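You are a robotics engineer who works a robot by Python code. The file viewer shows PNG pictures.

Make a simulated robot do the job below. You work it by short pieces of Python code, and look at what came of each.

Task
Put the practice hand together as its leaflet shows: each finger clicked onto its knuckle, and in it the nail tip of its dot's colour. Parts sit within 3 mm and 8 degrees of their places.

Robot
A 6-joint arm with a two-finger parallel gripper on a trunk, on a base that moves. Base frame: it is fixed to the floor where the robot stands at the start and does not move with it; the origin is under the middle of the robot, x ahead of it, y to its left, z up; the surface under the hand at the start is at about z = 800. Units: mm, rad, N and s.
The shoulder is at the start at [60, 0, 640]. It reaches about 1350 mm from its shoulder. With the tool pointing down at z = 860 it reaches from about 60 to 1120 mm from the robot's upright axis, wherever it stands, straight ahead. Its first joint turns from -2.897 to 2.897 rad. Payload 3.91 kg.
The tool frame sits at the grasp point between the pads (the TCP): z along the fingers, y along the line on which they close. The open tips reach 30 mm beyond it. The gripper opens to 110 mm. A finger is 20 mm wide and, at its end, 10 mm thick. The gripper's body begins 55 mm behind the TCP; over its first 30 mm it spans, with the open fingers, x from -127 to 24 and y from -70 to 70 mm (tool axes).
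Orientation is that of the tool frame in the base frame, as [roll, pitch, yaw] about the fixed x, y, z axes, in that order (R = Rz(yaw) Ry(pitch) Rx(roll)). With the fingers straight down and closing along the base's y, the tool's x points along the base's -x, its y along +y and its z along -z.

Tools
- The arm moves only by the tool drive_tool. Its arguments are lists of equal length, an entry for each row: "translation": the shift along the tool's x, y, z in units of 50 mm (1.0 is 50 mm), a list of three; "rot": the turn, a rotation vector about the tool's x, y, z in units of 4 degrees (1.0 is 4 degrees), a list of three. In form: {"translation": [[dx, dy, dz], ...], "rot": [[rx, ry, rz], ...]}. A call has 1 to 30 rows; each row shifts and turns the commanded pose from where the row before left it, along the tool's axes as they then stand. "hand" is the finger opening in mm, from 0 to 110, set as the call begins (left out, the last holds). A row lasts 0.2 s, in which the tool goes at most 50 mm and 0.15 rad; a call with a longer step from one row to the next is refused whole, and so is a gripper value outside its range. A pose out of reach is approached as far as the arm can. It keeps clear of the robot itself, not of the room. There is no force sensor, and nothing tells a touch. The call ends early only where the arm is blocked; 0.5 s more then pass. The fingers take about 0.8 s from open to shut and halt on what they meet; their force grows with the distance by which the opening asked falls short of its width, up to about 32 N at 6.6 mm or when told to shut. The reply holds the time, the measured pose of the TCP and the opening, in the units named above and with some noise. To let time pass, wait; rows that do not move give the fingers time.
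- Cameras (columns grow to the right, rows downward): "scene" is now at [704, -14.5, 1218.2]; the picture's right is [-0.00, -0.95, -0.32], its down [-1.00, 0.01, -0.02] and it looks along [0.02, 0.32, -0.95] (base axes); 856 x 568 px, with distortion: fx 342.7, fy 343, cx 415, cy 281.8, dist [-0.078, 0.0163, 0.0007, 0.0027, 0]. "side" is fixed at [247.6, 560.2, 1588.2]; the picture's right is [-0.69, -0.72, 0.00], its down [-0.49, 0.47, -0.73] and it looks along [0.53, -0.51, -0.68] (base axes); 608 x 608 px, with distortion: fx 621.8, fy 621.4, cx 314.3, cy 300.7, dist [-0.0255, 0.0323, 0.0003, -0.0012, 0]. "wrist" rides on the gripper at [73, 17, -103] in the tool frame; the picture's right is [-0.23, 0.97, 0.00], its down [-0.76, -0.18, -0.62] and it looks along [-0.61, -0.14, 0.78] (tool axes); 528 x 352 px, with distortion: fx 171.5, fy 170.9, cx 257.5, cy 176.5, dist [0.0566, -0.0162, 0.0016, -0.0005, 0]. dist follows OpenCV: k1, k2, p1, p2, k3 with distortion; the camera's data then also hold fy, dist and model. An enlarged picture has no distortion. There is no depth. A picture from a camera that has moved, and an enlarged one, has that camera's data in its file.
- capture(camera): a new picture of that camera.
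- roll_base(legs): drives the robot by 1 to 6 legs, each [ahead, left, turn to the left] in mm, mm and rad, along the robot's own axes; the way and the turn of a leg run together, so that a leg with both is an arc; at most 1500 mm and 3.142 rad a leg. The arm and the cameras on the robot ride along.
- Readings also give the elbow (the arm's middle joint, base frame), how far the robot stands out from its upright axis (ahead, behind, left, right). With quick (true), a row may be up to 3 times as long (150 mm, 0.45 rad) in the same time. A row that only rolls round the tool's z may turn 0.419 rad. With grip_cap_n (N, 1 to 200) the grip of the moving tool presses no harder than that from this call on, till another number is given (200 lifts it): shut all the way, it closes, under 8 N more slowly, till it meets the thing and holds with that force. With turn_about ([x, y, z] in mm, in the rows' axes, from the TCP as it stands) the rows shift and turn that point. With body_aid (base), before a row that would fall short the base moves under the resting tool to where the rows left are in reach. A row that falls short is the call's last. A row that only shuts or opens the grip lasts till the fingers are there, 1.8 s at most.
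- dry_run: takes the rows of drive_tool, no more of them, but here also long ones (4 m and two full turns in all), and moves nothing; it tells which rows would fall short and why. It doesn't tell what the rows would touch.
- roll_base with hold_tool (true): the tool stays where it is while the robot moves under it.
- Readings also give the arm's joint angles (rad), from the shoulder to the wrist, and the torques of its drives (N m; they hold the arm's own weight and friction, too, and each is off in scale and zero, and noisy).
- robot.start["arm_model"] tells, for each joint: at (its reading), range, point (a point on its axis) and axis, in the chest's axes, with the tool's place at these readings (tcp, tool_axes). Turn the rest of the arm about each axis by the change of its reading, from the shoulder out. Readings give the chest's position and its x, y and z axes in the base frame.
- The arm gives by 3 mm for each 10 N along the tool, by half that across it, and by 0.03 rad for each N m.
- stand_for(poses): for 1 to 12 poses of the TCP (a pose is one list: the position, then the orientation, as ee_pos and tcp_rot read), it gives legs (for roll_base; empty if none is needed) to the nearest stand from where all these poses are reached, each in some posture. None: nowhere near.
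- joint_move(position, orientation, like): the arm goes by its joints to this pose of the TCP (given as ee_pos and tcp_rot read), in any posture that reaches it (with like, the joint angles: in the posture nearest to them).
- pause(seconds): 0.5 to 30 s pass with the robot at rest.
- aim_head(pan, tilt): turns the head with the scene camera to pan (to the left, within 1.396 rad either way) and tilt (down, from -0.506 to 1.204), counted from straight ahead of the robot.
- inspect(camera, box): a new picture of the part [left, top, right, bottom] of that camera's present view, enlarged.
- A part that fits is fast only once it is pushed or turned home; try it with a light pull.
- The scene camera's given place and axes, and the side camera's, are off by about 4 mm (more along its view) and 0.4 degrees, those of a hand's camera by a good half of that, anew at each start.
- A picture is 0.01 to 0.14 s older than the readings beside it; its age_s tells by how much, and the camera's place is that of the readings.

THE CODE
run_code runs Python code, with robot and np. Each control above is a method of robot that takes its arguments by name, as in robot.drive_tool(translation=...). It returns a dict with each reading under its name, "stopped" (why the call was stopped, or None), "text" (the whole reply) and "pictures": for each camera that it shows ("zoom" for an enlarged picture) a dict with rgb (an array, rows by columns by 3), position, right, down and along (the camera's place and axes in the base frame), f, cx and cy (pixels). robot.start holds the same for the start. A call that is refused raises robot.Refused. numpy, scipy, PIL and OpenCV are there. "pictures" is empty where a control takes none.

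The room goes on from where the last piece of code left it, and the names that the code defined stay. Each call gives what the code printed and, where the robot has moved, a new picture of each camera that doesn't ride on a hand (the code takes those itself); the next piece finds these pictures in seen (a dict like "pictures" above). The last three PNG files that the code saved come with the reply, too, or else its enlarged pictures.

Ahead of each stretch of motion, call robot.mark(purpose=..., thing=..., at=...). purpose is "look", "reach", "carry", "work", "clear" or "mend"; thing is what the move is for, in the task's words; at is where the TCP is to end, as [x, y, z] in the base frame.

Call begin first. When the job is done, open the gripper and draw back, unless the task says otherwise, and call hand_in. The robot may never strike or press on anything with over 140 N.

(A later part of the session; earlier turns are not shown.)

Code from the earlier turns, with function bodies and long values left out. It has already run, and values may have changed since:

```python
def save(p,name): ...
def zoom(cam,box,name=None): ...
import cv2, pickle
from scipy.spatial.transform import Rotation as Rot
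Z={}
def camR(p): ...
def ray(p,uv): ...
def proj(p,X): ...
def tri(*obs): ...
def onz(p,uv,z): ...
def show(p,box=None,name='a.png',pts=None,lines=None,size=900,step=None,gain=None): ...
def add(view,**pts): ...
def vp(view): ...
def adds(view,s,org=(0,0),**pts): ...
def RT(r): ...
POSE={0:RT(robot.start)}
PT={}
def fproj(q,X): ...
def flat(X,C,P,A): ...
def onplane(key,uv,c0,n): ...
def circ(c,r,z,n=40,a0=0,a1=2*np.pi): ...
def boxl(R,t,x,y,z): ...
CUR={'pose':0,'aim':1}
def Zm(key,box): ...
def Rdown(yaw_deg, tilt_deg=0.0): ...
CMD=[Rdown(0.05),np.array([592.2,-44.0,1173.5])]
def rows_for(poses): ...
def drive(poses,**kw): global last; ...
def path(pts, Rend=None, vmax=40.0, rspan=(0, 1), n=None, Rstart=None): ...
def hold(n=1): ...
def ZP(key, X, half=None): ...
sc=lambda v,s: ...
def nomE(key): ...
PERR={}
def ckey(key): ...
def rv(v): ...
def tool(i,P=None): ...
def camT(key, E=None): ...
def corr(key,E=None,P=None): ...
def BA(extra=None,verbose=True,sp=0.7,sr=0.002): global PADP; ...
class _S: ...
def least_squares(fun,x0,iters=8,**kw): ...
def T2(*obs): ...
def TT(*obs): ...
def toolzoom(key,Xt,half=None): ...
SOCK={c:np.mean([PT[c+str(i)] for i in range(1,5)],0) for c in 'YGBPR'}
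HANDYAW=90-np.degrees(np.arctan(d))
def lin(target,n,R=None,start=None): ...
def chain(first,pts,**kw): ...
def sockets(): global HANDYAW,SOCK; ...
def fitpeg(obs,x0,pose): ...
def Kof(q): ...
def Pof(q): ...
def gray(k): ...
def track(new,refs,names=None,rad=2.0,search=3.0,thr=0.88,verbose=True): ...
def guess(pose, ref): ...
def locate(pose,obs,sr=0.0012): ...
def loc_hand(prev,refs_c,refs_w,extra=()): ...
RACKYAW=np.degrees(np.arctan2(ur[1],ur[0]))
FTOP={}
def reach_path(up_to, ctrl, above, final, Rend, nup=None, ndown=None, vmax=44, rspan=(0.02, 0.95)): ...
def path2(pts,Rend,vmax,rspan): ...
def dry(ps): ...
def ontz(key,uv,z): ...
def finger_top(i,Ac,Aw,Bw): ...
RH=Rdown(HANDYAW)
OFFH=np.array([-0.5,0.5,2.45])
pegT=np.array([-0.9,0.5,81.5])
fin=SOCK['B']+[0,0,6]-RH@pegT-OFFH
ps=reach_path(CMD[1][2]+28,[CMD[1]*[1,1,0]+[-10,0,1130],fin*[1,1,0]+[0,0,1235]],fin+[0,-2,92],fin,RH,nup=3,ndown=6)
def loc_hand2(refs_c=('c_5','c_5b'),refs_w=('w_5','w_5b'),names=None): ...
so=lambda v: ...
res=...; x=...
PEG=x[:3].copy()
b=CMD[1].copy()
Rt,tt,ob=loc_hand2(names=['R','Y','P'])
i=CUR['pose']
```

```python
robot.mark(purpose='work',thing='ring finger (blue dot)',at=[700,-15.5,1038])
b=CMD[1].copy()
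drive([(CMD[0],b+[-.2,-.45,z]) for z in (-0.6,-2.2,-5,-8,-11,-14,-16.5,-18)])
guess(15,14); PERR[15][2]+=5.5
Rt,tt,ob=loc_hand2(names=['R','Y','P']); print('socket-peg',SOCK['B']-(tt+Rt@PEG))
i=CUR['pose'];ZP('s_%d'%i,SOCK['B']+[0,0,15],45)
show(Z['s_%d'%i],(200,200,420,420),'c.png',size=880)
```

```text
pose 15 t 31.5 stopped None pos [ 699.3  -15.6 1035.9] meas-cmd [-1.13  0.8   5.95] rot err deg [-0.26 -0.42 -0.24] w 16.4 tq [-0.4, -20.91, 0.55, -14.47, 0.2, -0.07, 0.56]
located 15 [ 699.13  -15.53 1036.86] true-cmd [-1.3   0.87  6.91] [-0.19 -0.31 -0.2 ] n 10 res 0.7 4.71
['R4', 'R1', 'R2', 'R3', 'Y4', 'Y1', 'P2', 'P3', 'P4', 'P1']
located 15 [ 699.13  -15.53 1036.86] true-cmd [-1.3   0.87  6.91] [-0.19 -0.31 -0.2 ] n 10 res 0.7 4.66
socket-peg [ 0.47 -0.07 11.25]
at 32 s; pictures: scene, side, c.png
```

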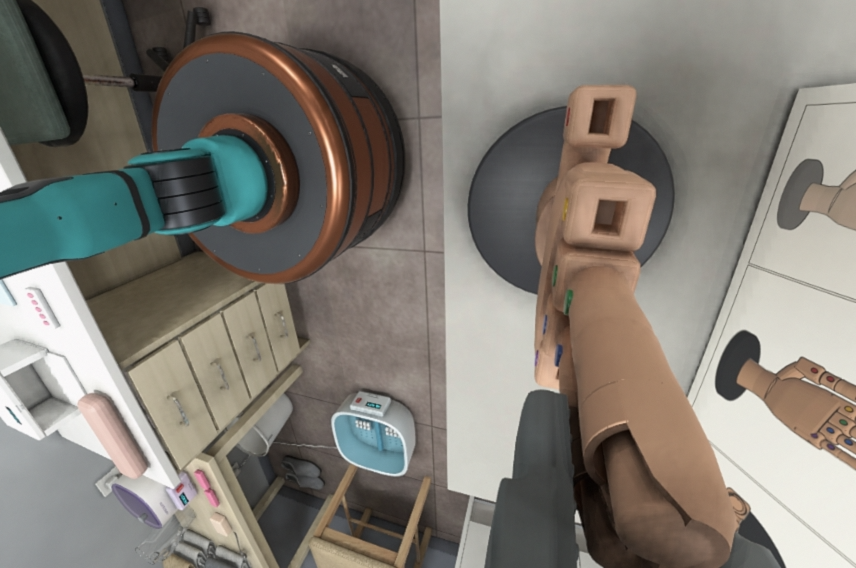

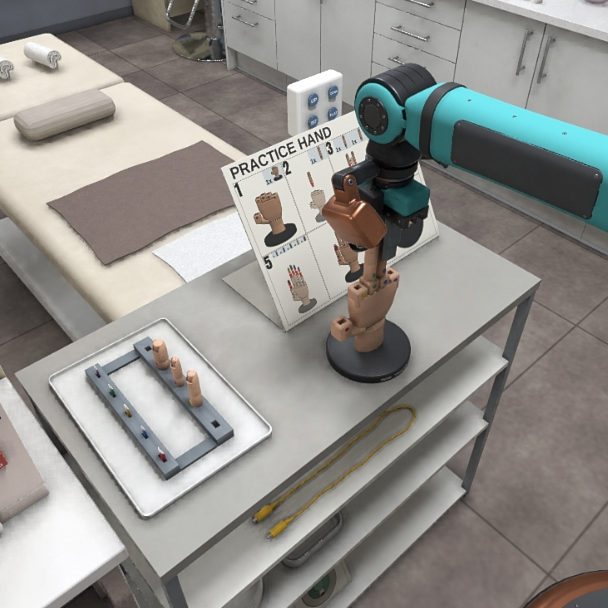

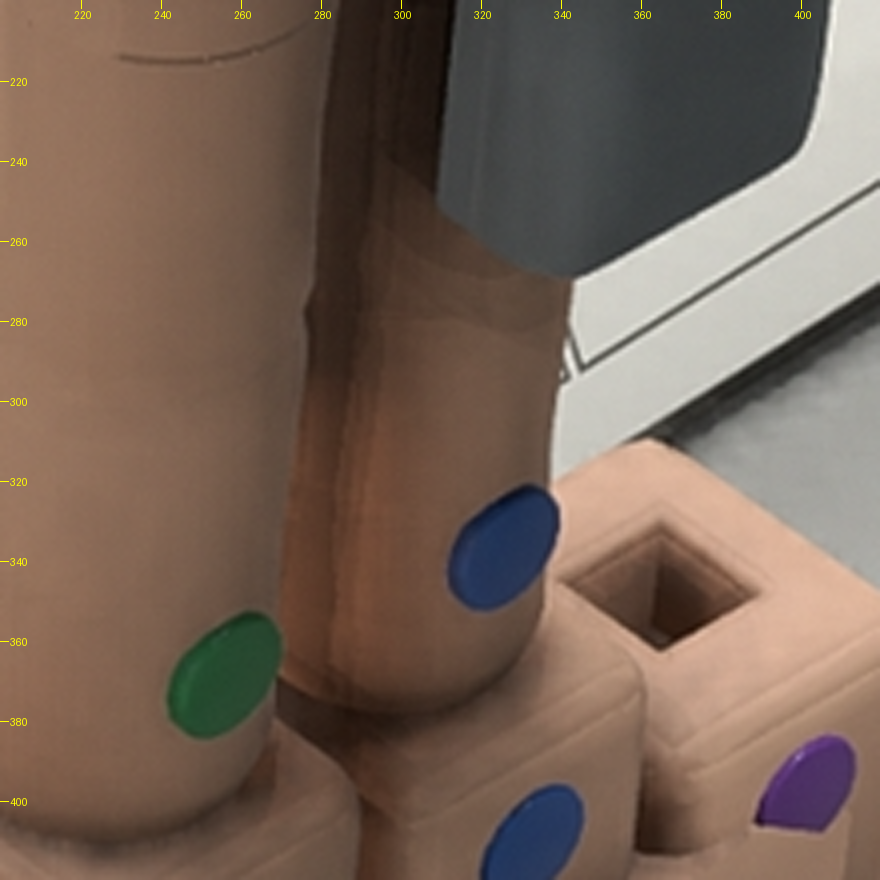

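```python
b=CMD[1].copy()
drive([(CMD[0],b+[0,0,z]) for z in (4,6.5,7.6)])
PERR[16]=PERR[15].copy()
Rt,tt,ob=loc_hand2(names=['R','Y','P']); print('socket-peg',SOCK['B']-(tt+Rt@PEG))
i=CUR['pose'];ZP('s_%d'%i,SOCK['B']+[0,0,15],45)
show(Z['s_%d'%i],(200,200,420,420),'c.png',size=660)
```

```text
pose 16 t 32.4 stopped None pos [ 699.4  -15.7 1035.9] meas-cmd [-1.03  0.7  -1.65] rot err deg [-0.25 -0.24 -0.3 ] w 16.7 tq [0.42, -27.85, 1.21, -23.79, 0.22, -0.4, 0.46]
located 16 [ 699.26  -15.55 1036.84] true-cmd [-1.17  0.85 -0.7 ] [-0.17 -0.19 -0.24] n 10 res 0.75 4.52
['R4', 'R1', 'R2', 'R3', 'Y4', 'Y1', 'P2', 'P3', 'P4', 'P1']
located 16 [ 699.26  -15.55 1036.84] true-cmd [-1.17  0.85 -0.7 ] [-0.17 -0.19 -0.24] n 10 res 0.75 4.52
socket-peg [ 0.51 -0.08 11.26]
at 32 s; pictures: scene, side, c.png
```

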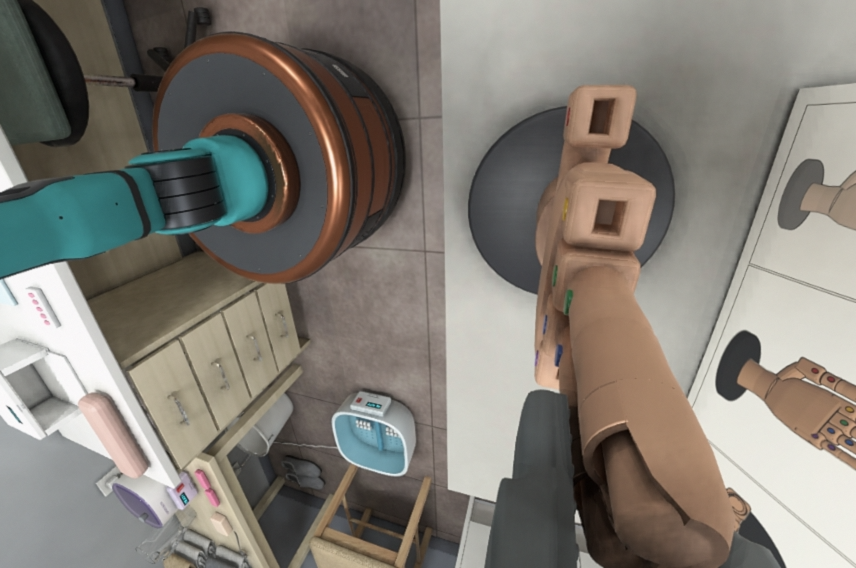

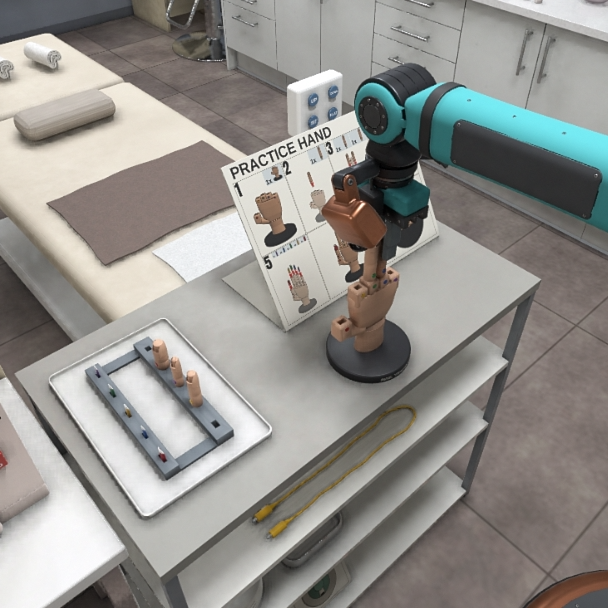

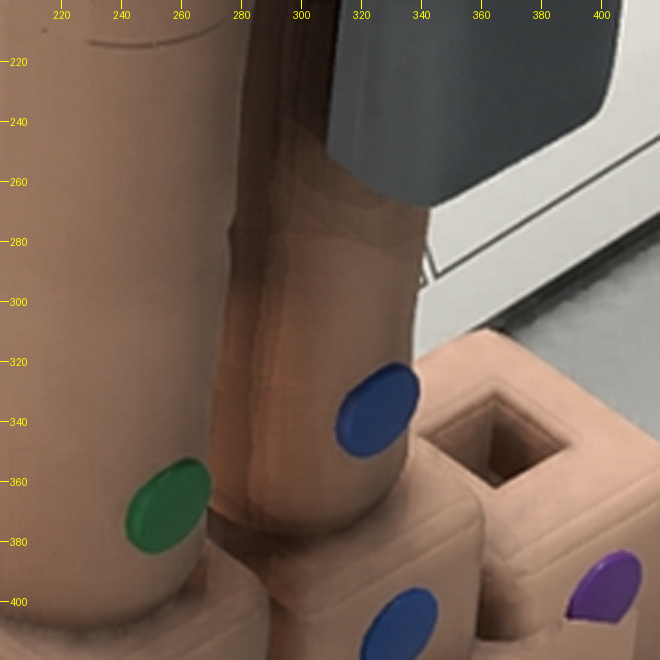

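```python
robot.mark(purpose='clear',thing='ring finger (blue dot)',at=[700,-16,1095])
drive(hold(1),hand=45)
fin=FTOP['y']+[0,0,-4]-[0.0,0.6,2.2]
ps=reach_path(1094,[CMD[1]*[1,1,0]+[0,20,1150],fin*[1,1,0]+[0,-10,1120]],fin+[0,0,52],fin,Rdown(RACKYAW))
print(np.array([p[1] for p in ps]).round(0)); dry(ps)
robot.mark(purpose='reach',thing='index finger (yellow dot)',at=fin.round().tolist())
drive(ps)
def grasp_look(z=-4):
    i=CUR['pose']
    toolzoom('c_%d'%i,[0,0,z+4],90); toolzoom('w_%d'%i,[0,0,z+14],44)
    show(Z['c_%d'%i],None,'a.png',size=1284,pts=[proj(camT('c_%d'%i),[0,0,z])]); show(Z['w_%d'%i],None,'b.png',size=1056,pts=[proj(camT('w_%d'%i),[0,0,z])])
grasp_look()
```

```text
pose 17 t 33.0 stopped None pos [ 700.2  -16.3 1038.3] meas-cmd [-0.23  0.1   0.75] rot err deg [-0.16  0.16 -0.24] w 45.5 tq [-0.13, -28.1, 1.02, -21.71, 0.06, -0.08, 0.47]
[[ 700.  -16. 1046.]
 [ 700.  -16. 1059.]
 [ 700.  -16. 1075.]
 [ 700.  -16. 1094.]
 [ 705.    2. 1111.]
 [ 713.   30. 1118.]
 [ 723.   62. 1119.]
 [ 734.   96. 1115.]
 [ 746.  132. 1107.]
 [ 758.  168. 1093.]
 [ 769.  201. 1074.]
 [ 779.  230. 1050.]
 [ 786.  253. 1023.]
 [ 791.  268.  993.]
 [ 794.  277.  965.]
 [ 794.  280.  939.]
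 [ 794.  280.  921.]
 [ 794.  280.  905.]
 [ 794.  280.  894.]
 [ 794.  280.  887.]]
20 every row is in reach
pose 18 t 38.1 stopped None pos [794.8 280.9 888.1] meas-cmd [0.56 0.52 1.05] rot err deg [-0.19  0.24 -0.13] w 45.5 tq [0.69, -43.59, 0.9, -20.24, -0.07, -0.29, 0.41]
at 38 s; pictures: scene, side, a.png, b.png
```

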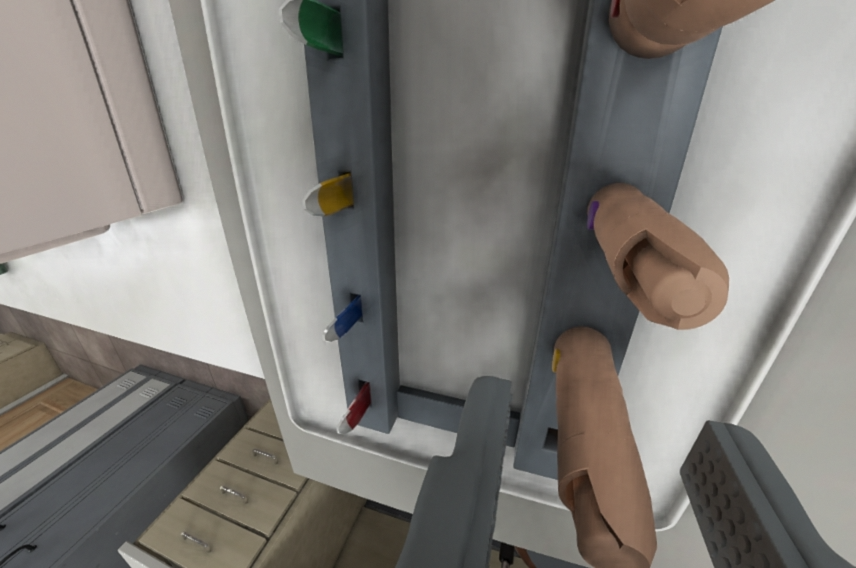

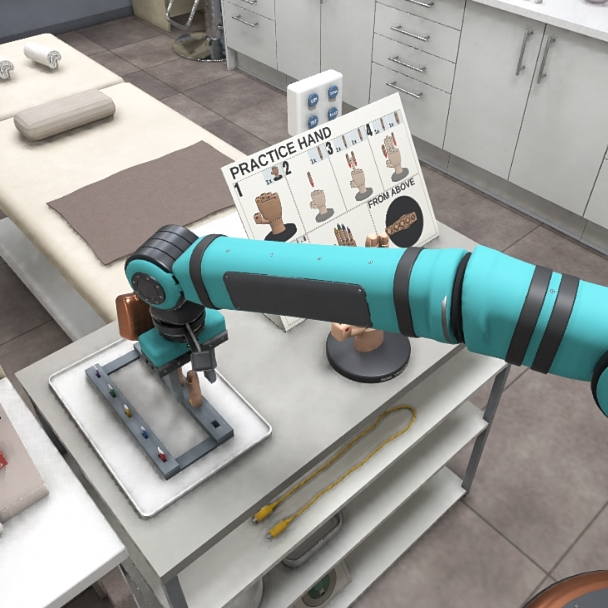

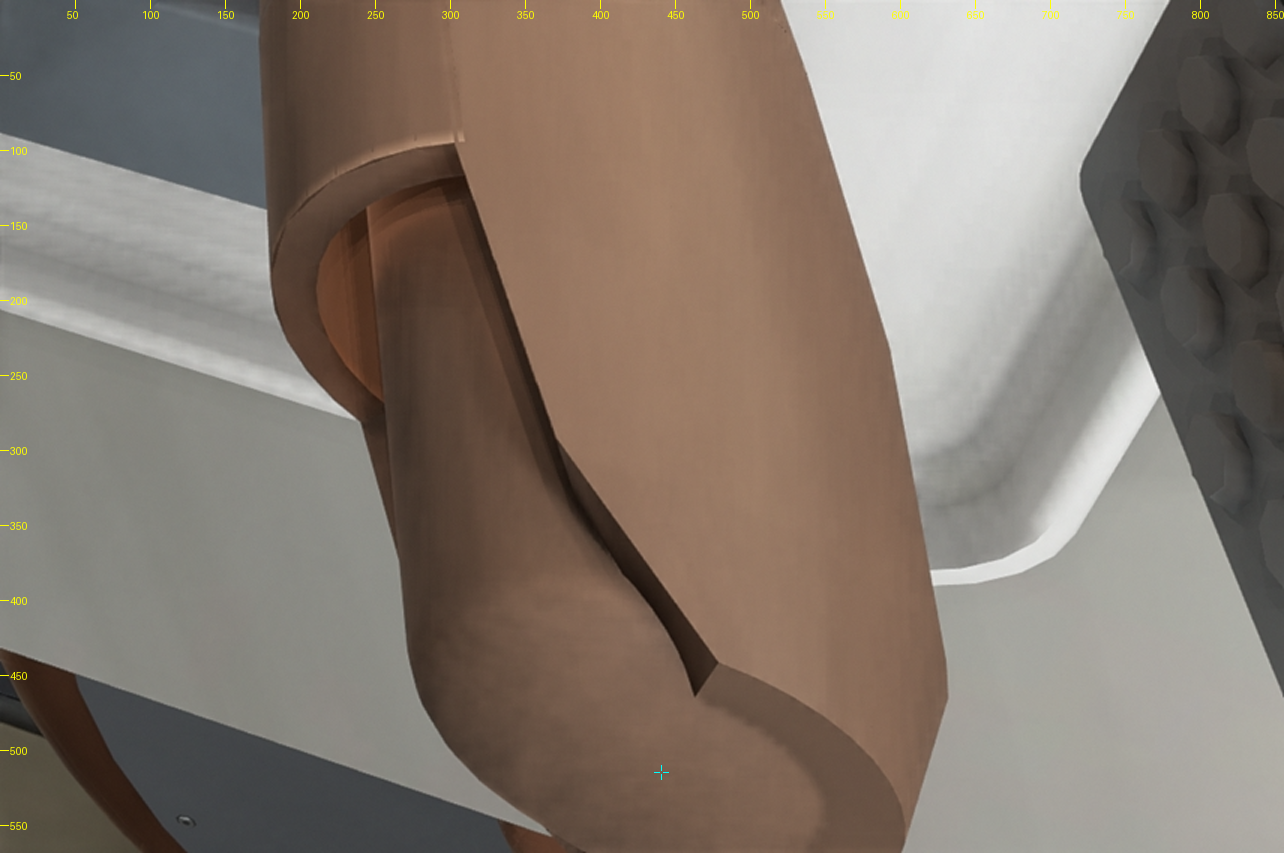

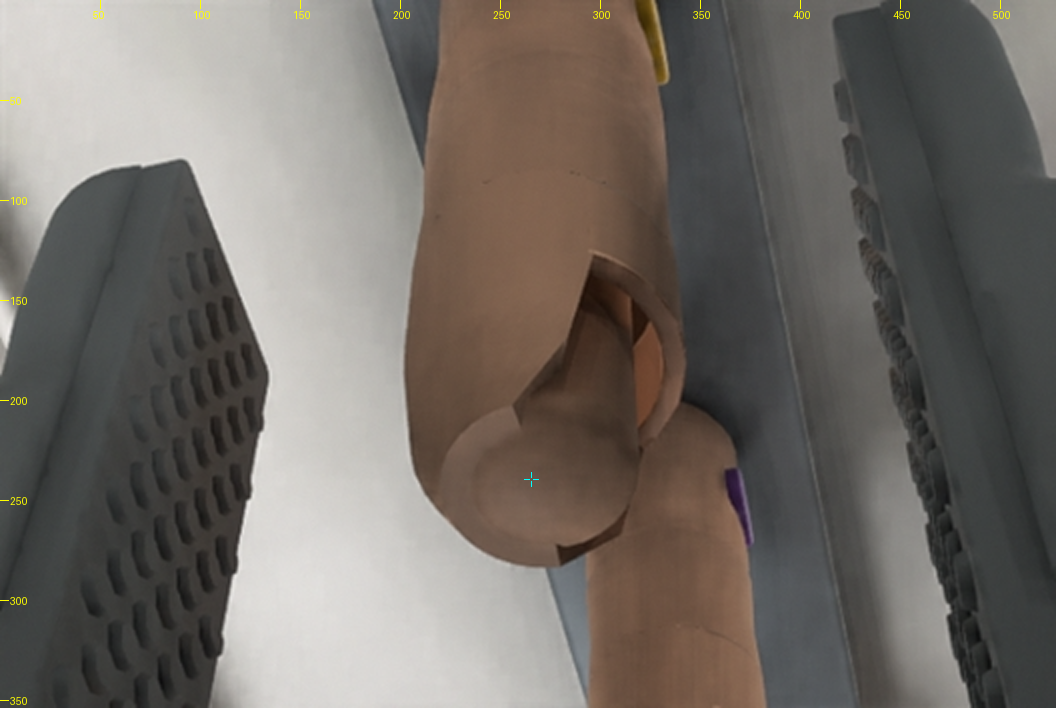

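```python
top_y=finger_top(18,(719,662),(560,565),(513,404))
Zm('c_18a',[270,160,412,255]); Zm('c_18b',[270,0,412,95]); Zm('c_18c',[280,275,422,370])
assert abs(top_y[1])<0.8 and abs(top_y[0])<2
drive(hold(1),hand=0)
OFFH=np.array([-0.5,0.7,2.0])
pegT=np.array([top_y[0],0.8,top_y[2]+72.15+10.2])
fin=SOCK['Y']+[0,0,4.5]-RH@pegT-OFFH; print(fin)
ps=reach_path(CMD[1][2]+28,[CMD[1]*[1,1,0]+[0,0,1060],fin*[1,1,0]+[5,45,1135]],fin+[0,3,30],fin,RH,nup=3,ndown=3,rspan=(0.02,0.9))
print(np.array([p[1] for p in ps]).round(0)); dry(ps)
robot.mark(purpose='carry',thing='index finger (yellow dot)',at=(fin+[0,0,-13]).round().tolist())
drive(ps)
i=CUR['pose']; PERR[i]=np.r_[CMD[1]+OFFH-POSE[i][1],0,0,0]
toolzoom('c_%d'%i,[0,0,78]); toolzoom('w_%d'%i,[8,0,78]); ZP('s_%d'%i,SOCK['Y']+[0,0,15],45)
show(Z['c_%d'%i],None,'a.png',size=1284); show(Z['w_%d'%i],None,'b.png',size=1056); show(Z['s_%d'%i],(200,200,420,420),'c.png',size=880)
```

```text
A [-6.61  0.26 -4.45] [0.03, 0.03] B [ 5.94  0.33 -4.45] centre [-0.34  0.3  -4.45] width 12.543951236544645 yaw 0.3406335089445165
pose 19 t 38.9 stopped None pos [793.9 279.1 890.2] meas-cmd [-0.34 -1.28  3.15] rot err deg [-0.25  0.24 -0.13] w 17.3 tq [-0.92, -42.52, 0.86, -21.28, -0.01, -0.26, 0.49]
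[ 703.45   29.87 1046.14]
[[ 794.  280.  893.]
 [ 794.  280.  903.]
 [ 794.  280.  915.]
 [ 794.  279.  936.]
 [ 791.  274.  960.]
 [ 787.  264.  984.]
 [ 781.  248. 1009.]
 [ 773.  229. 1031.]
 [ 764.  205. 1051.]
 [ 753.  179. 1068.]
 [ 743.  152. 1082.]
 [ 732.  124. 1091.]
 [ 722.   97. 1096.]
 [ 714.   71. 1096.]
 [ 707.   49. 1089.]
 [ 703.   33. 1076.]
 [ 703.   32. 1062.]
 [ 703.   30. 1052.]
 [ 703.   30. 1046.]]
19 every row is in reach
pose 20 t 44.0 stopped None pos [ 702.8   30.8 1048.3] meas-cmd [-0.65  0.93  2.16] rot err deg [-0.05  0.15 -0.19] w 17.3 tq [-0.88, -28.97, 0.83, -20.86, 0.11, -0.26, 0.57]
at 44 s; pictures: scene, side, a.png, b.png, c.png
```

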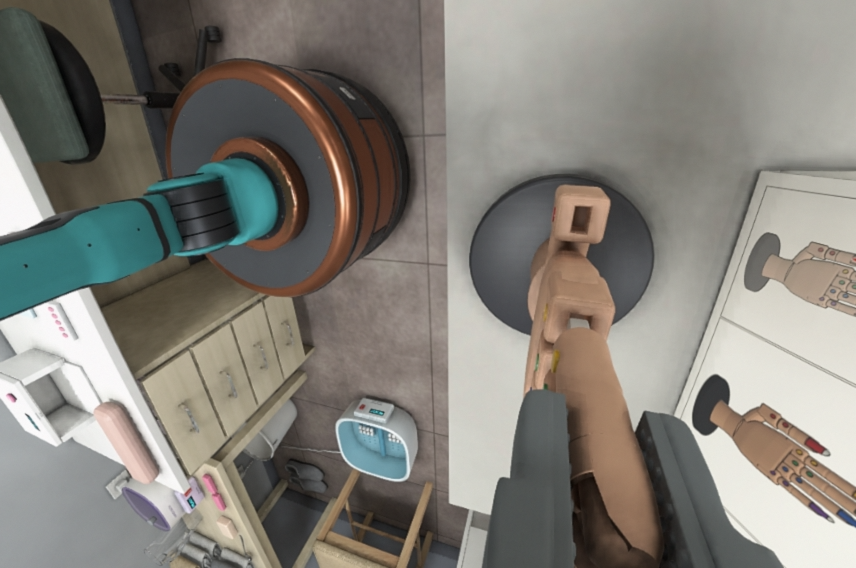

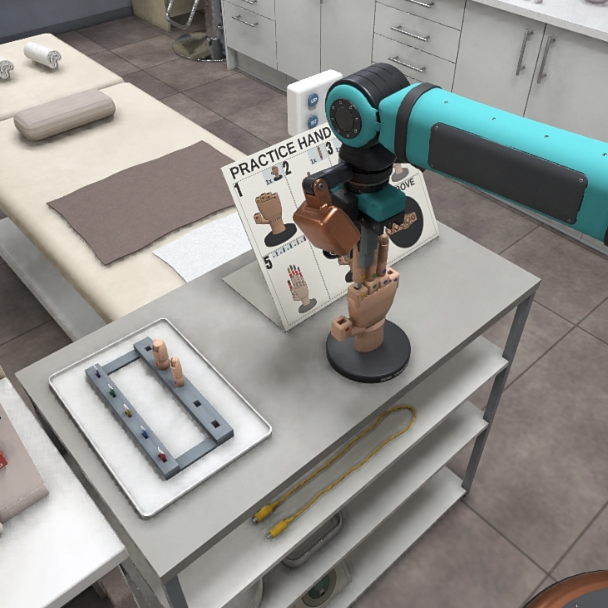

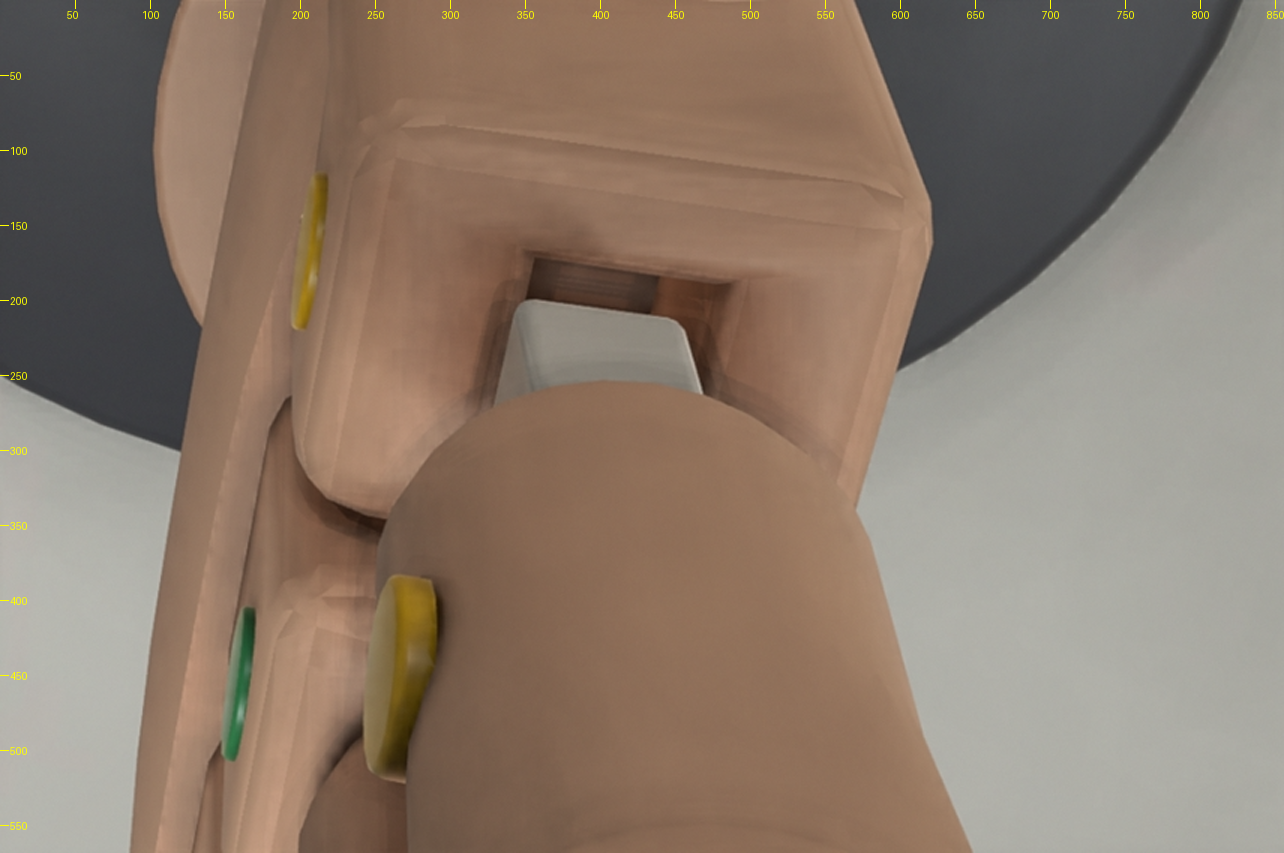

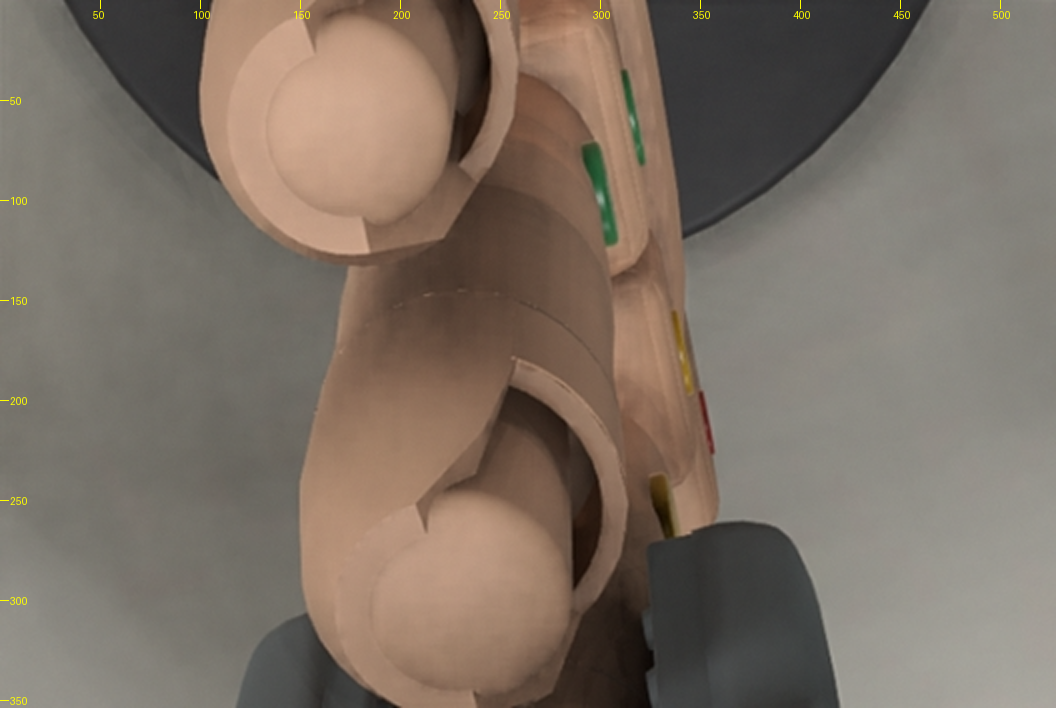

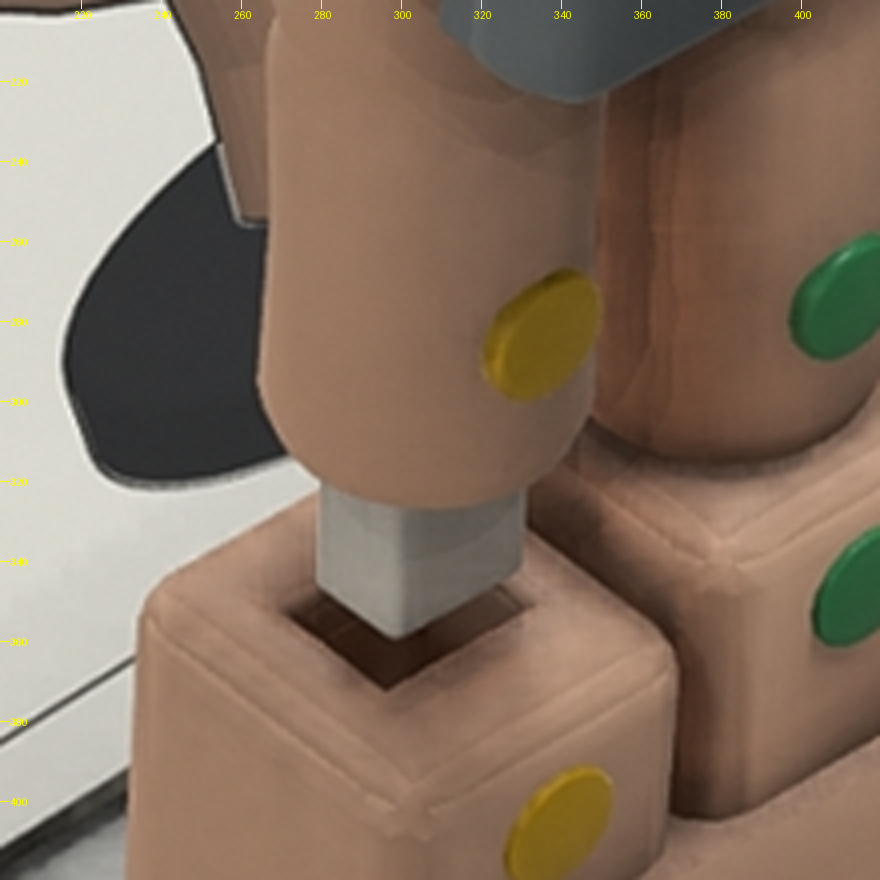

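```python
def loc_hand3(names,extra=(),wrist=False):
    i=CUR['pose']
    ZP('c_%da'%i,(SOCK['R']+SOCK['Y'])/2,100); ZP('c_%dl'%i,PT['L1'],71); ZP('c_%dm'%i,PT['L2'],71)
    if wrist: ZP('w_%da'%i,(SOCK['P']+SOCK['B'])/2)
    for rep in range(2):
        ob=track('c_%da'%i,['c_5','c_5b'],names,verbose=False)+track('c_%dl'%i,['c_5c'],['L1'],rad=6,search=5,verbose=False)+track('c_%dm'%i,['c_5c'],['L2'],rad=6,search=5,verbose=False)+list(extra)
        if wrist: ob+=track('w_%da'%i,['w_5','w_5b'],names,verbose=False)
        R,t=locate(i,ob)
    print([o[0] for o in ob]); return R,t,ob
Rt,tt,ob=loc_hand3(['R'],[('Y4','c_20',sc((528,251),1.5)),('Y1','c_20',sc((738,282),1.5))])
x,res=fitpeg([('c_20',-1,1,sc((519,297),1.5)),('c_20',-1,-1,sc((683,319),1.5)),('s_20',-1,-1,so((317,585))),('s_20',-1,1,so((396,641))),('s_20',1,1,so((523,566)))],np.array([0,0,78,4.7,3.3,0]),20)
print(x,np.degrees(x[5]),res); PEG=x[:3].copy(); print('socket-peg',SOCK['Y']-(tt+Rt@PEG))
show(Z['s_20'],(200,200,420,420),'c.png',size=880,pts=proj(corr('s_20'),[PT['Y%d'%k] for k in range(1,5)]))
```

```text
located 20 [ 702.78   30.85 1047.79] true-cmd [-0.66  0.98  1.65] [ 0.23  0.15 -0.09] n 8 res 0.78 2.24
located 20 [ 702.78   30.86 1047.79] true-cmd [-0.66  0.99  1.65] [ 0.22  0.15 -0.09] n 8 res 0.76 2.23
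['R4', 'R1', 'R2', 'R3', 'L1', 'L2', 'Y4', 'Y1']
[-0.74  1.93 77.78  4.73  3.29 -0.03] -1.4876151696039719 [ 0.29 -0.24 -0.07 -0.21  0.22 -1.05  1.06 -0.03  0.13  0.21 -0.52]
socket-peg [ 1.46 -1.09 -4.28]
at 44 s; pictures: c.png
```

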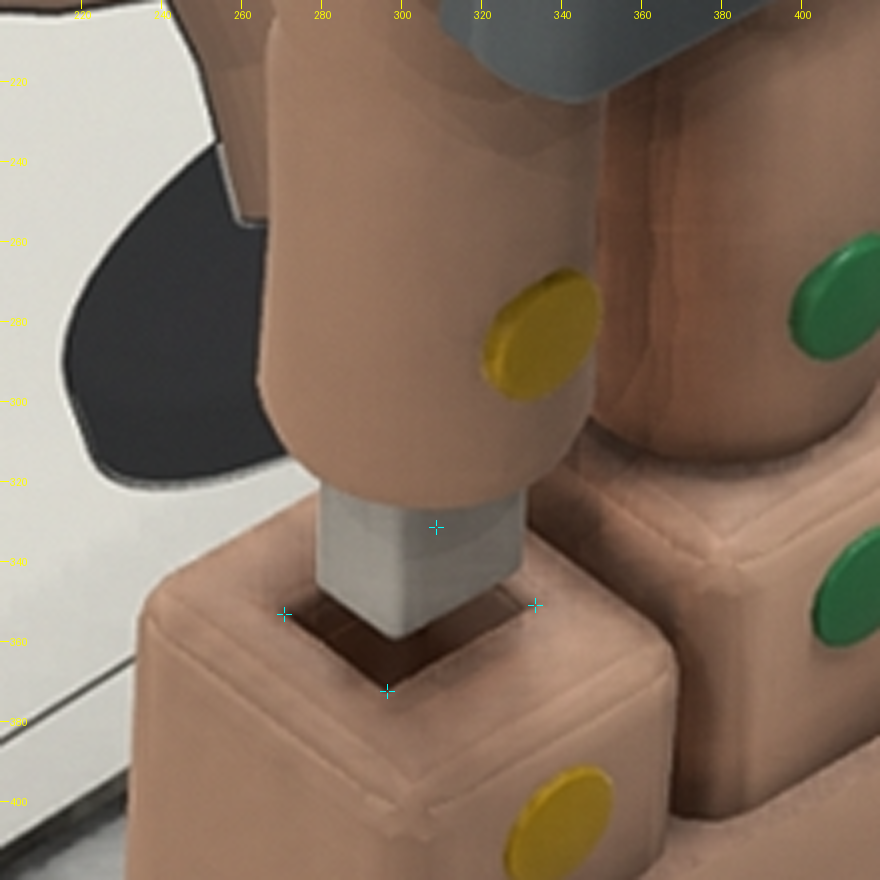

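```python
def align(Rt,tt,pT,target,axisT=None,gain=1.0):
    # commanded pose that puts tool point pT on target and, if given, the tool vector axisT straight down
    Q=np.eye(3)
    if axisT is not None:
        a=Rt@np.array(axisT,float); a/=np.linalg.norm(a); w=np.cross(a,[0,0,-1.]); Q=rv(w*gain)
    Rn=Q@Rt; tn=np.array(target)-Rn@pT
    print('turn deg',np.degrees(Rot.from_matrix(Q).as_rotvec()),'shift',tn-tt)
    return Q@CMD[0],CMD[1]+tn-tt
Rn,tn=align(Rt,tt,PEG,SOCK['Y']+[0,0,1.8],PEG-[-.5,0,-4.45],0.9)
drive(lin(tn,2,Rn))
guess(21,20); Rt,tt,ob=loc_hand3(['R']); print('socket-peg',SOCK['Y']-(tt+Rt@PEG))
i=CUR['pose'];toolzoom('c_%d'%i,[0,0,78]);ZP('s_%d'%i,SOCK['Y']+[0,0,15],45)
show(Z['c_%d'%i],(250,100,600,330),'a.png',size=1050,pts=proj(corr('c_%d'%i),[PT['Y%d'%k] for k in range(1,5)])); show(Z['s_%d'%i],(200,200,420,420),'c.png',size=880)
```

```text
turn deg [-0.45 -1.33  0.  ] shift [-0.34 -0.48 -2.45]
pose 21 t 45.1 stopped None pos [ 702.3   30.7 1047.3] meas-cmd [-0.8   1.31  3.61] rot err deg [ 0.11 -0.06 -0.3 ] w 17.3 tq [0.8, -28.89, 0.06, -21.07, 0.08, -0.17, 0.5]
located 21 [ 702.26   30.31 1045.81] true-cmd [-0.84  0.92  2.11] [ 0.19 -0.02 -0.13] n 6 res 0.8 0.94
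located 21 [ 702.26   30.31 1045.81] true-cmd [-0.85  0.91  2.11] [ 0.2  -0.02 -0.13] n 6 res 0.78 0.97
['R4', 'R1', 'R2', 'R3', 'L1', 'L2']
socket-peg [-0.05  0.11 -2.26]
at 45 s; pictures: scene, side, a.png, c.png
```

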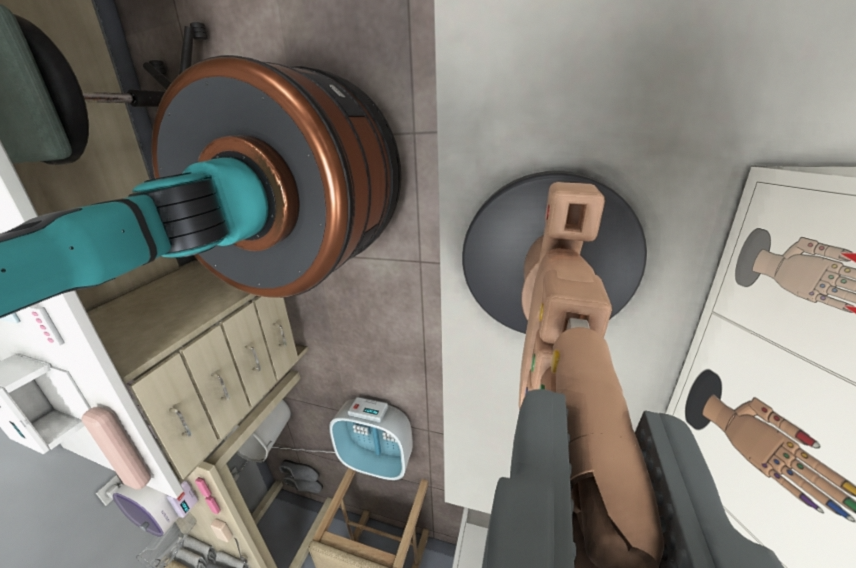

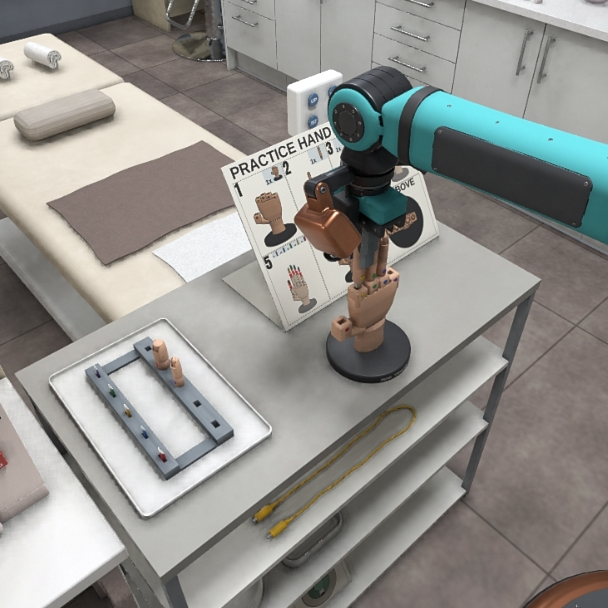

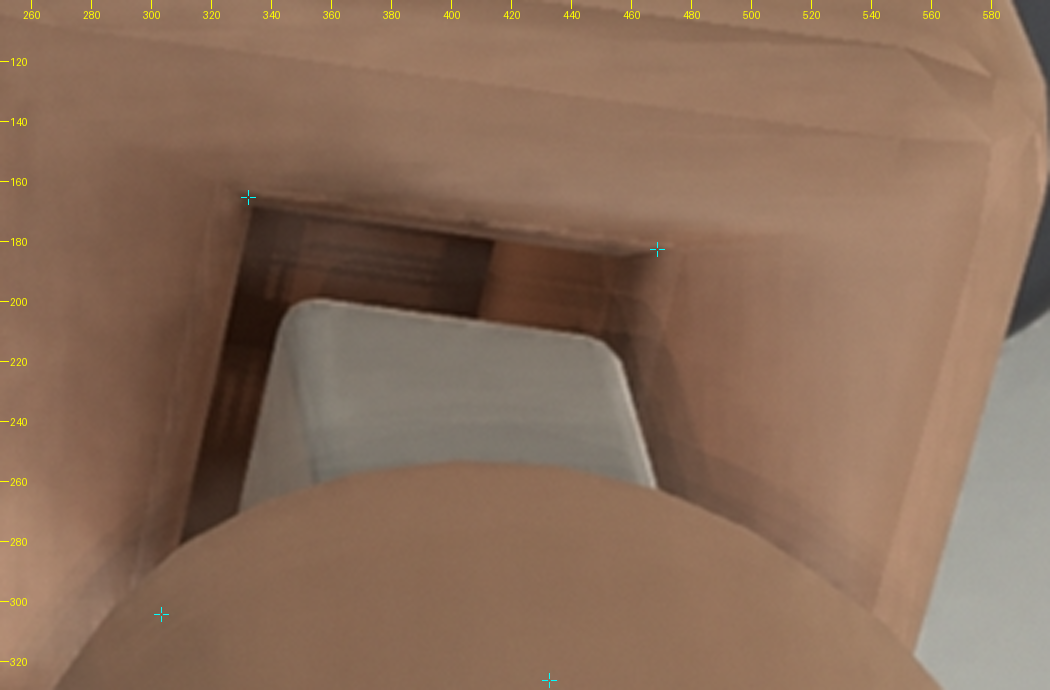

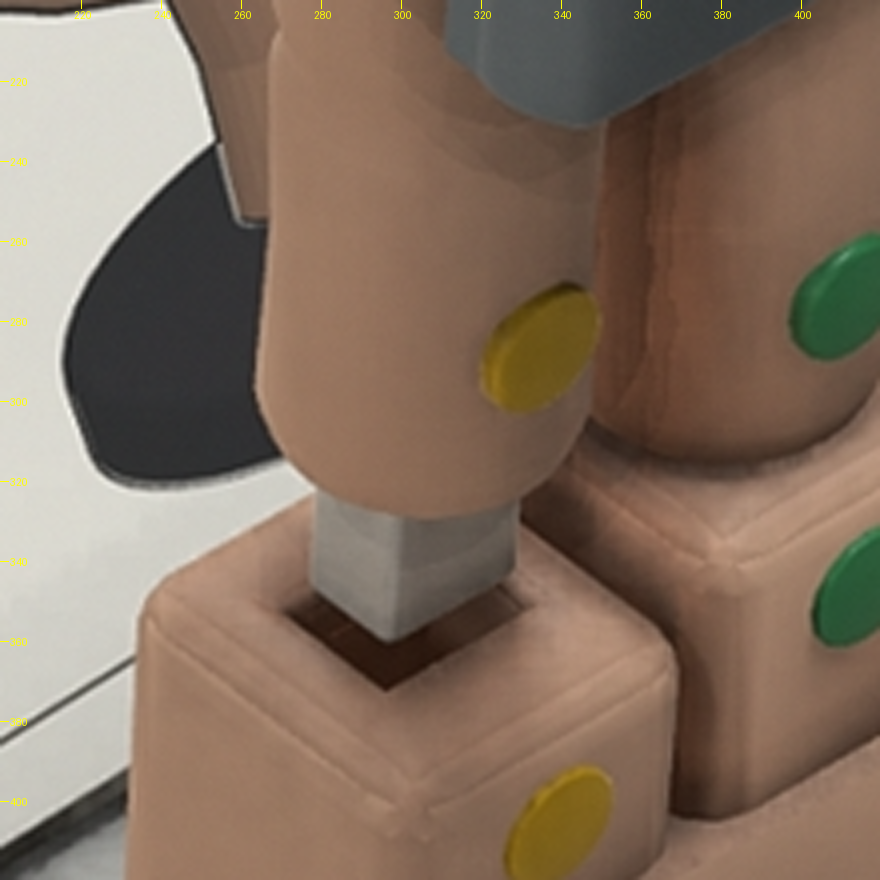

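```python
robot.mark(purpose='work',thing='index finger (yellow dot)',at=[702,30,1033])
b=CMD[1].copy()
drive([(CMD[0],b+[0,0,z]) for z in (-1.5,-4,-7,-10,-13,-16,-18.7)])
guess(22,21); PERR[22][2]+=5.5
Rt,tt,ob=loc_hand3(['R']); d=SOCK['Y']-(tt+Rt@PEG); print('socket-peg',d)
ZP('s_22',SOCK['Y']+[0,0,15],45); show(Z['s_22'],(200,200,420,420),'a.png',size=660)
if d[2]>10.3:
    b=CMD[1].copy(); up_=tt[2]-CMD[1][2]+0.9
    drive([(CMD[0],b+[0,0,z*up_]) for z in (.5,.85,1)])
    PERR[23]=np.r_[tt-POSE[23][1],PERR[22][3:]]
    Rt,tt,ob=loc_hand3(['R']); print('socket-peg',SOCK['Y']-(tt+Rt@PEG))
    ZP('s_23',SOCK['Y']+[0,0,15],45); show(Z['s_23'],(200,200,420,420),'b.png',size=660)
```

```text
pose 22 t 46.8 stopped None pos [ 701.8   29.6 1034. ] meas-cmd [-1.3   0.21  9.01] rot err deg [ 0.15 -0.35 -0.3 ] w 17.3 tq [2.41, -19.9, 0.84, -12.79, -0.3, -0.11, 0.55]
located 22 [ 701.28   30.72 1033.26] true-cmd [-1.82  1.32  8.27] [ 0.23 -0.31 -0.04] n 3 res 0.87 1.23
located 22 [ 701.28   30.71 1033.25] true-cmd [-1.82  1.32  8.25] [ 0.23 -0.31 -0.05] n 3 res 0.86 1.24
['R2', 'R3', 'L1']
socket-peg [ 0.54 -0.34 10.3 ]
at 47 s; pictures: scene, side, a.png
```

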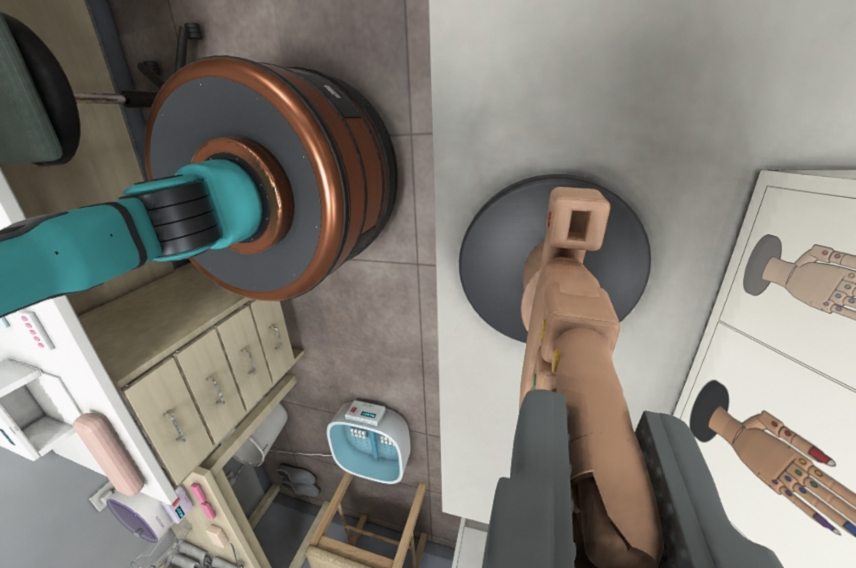

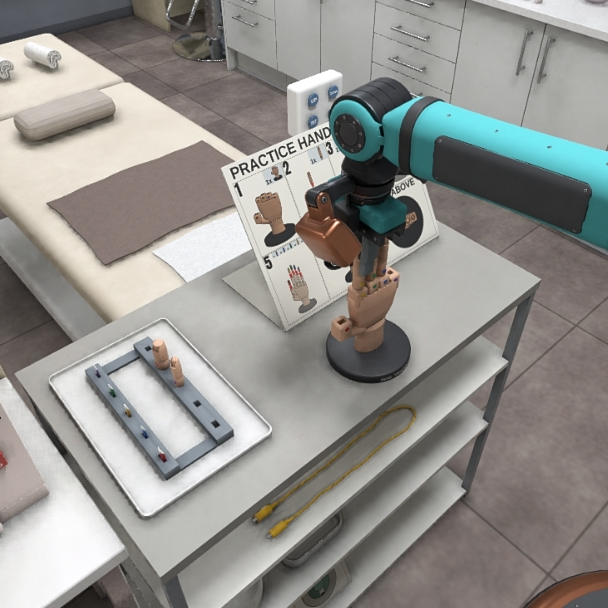

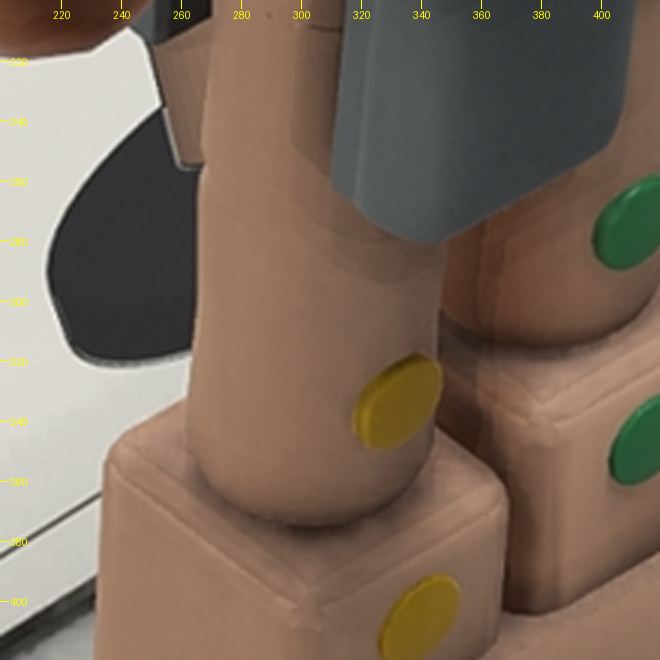

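```python
b=CMD[1].copy(); up_=8.8
drive([(CMD[0],b+[0,0,z*up_]) for z in (.5,.85,1)])
PERR[23]=np.r_[tt-POSE[23][1],PERR[22][3:]]
Rt,tt,ob=loc_hand3(['R']); print('socket-peg',SOCK['Y']-(tt+Rt@PEG))
ZP('s_23',SOCK['Y']+[0,0,15],45); show(Z['s_23'],(200,200,420,420),'b.png',size=660)
def shift(k0,k1,box):
    l,t,r,b=box; C=cv2.matchTemplate(gray(k1)[t-10:b+10,l-10:r+10],gray(k0)[t:b,l:r],cv2.TM_CCOEFF_NORMED); j,i=np.unravel_index(C.argmax(),C.shape)
    if not(0<i<20 and 0<j<20): return (i-10,j-10,C[j,i])
    dx=.5*(C[j,i-1]-C[j,i+1])/(C[j,i-1]-2*C[j,i]+C[j,i+1]); dy=.5*(C[j-1,i]-C[j+1,i])/(C[j-1,i]-2*C[j,i]+C[j+1,i]); return np.array([i-10+dx,j-10+dy,C[j,i]])
print('finger dot',shift('s_22','s_23',(312,312,352,354)),'knuckle dot',shift('s_22','s_23',(320,386,358,425)))
```

```text
pose 23 t 47.7 stopped None pos [ 702.2   29.3 1032.8] meas-cmd [-0.9  -0.09 -0.99] rot err deg [ 0.12 -0.   -0.3 ] w 17.3 tq [2.35, -29.4, 0.3, -24.64, -0.32, -0.88, 0.55]
located 23 [ 701.67   30.73 1033.62] true-cmd [-1.44  1.34 -0.17] [ 0.28 -0.06 -0.16] n 4 res 1.07 2.2
located 23 [ 701.58   31.24 1034.57] true-cmd [-1.52  1.85  0.78] [ 0.18  0.01 -0.2 ] n 3 res 1.38 1.7
['R2', 'R3', 'L1']
socket-peg [ 0.67 -0.8   8.97]
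finger dot [-0.93 -2.    0.99] knuckle dot [-0.99 -1.43  0.98]
at 48 s; pictures: scene, side, b.png
```

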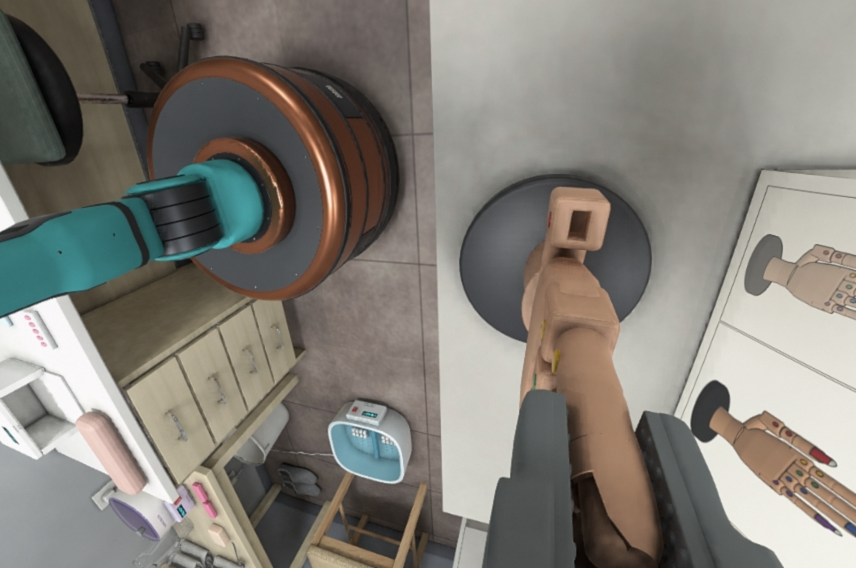

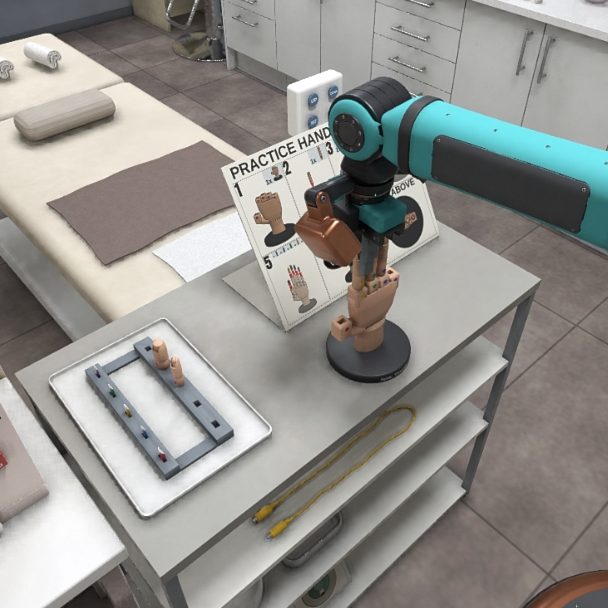

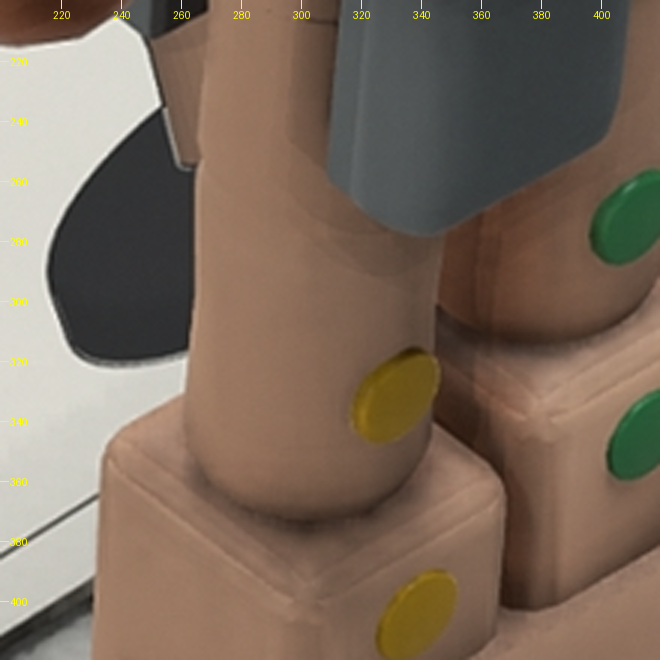

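```python
def headbox(hw=25,hh=22,back=70,front=0,off=(0,0)):
    q=camT('c_20'); c=q['position']+q['right']*off[0]+q['down']*off[1]
    P=[c+q['along']*a+q['right']*sx*hw+q['down']*sy*hh for a in(front,-back) for sx,sy in((-1,-1),(1,-1),(1,1),(-1,1))]
    return np.array(P)
Zm('s_23h',[290,150,430,290]); q=corr('s_23h'); Rt,tt=tool(22)
P=headbox(); L=[proj(q,tt+P[[0,1,2,3,0,4,5,6,7,4,5,1,2,6,7,3]]@Rt.T)]
show(Z['s_23h'],None,'a.png',lines=L,size=1216)
q=corr('s_l4'); Z['s_1h']=dict(Z['s_l4']); Rt1,tt1=tool(1); L=[proj(q,tt1+P[[0,1,2,3,0,4,5,6,7,4,5,1,2,6,7,3]]@Rt1.T)]
show(Z['s_l4'],None,'b.png',lines=L,size=912)
print(P)
```

```text
[[ -94.25   51.64  -45.71]
 [ -94.06    4.35  -29.47]
 [ -54.4    -1.7   -47.54]
 [ -54.59   45.59  -63.78]
 [-124.56   31.04 -105.35]
 [-124.37  -16.25  -89.11]
 [ -84.71  -22.3  -107.18]
 [ -84.9    24.99 -123.42]]
at 48 s; pictures: a.png, b.png
```

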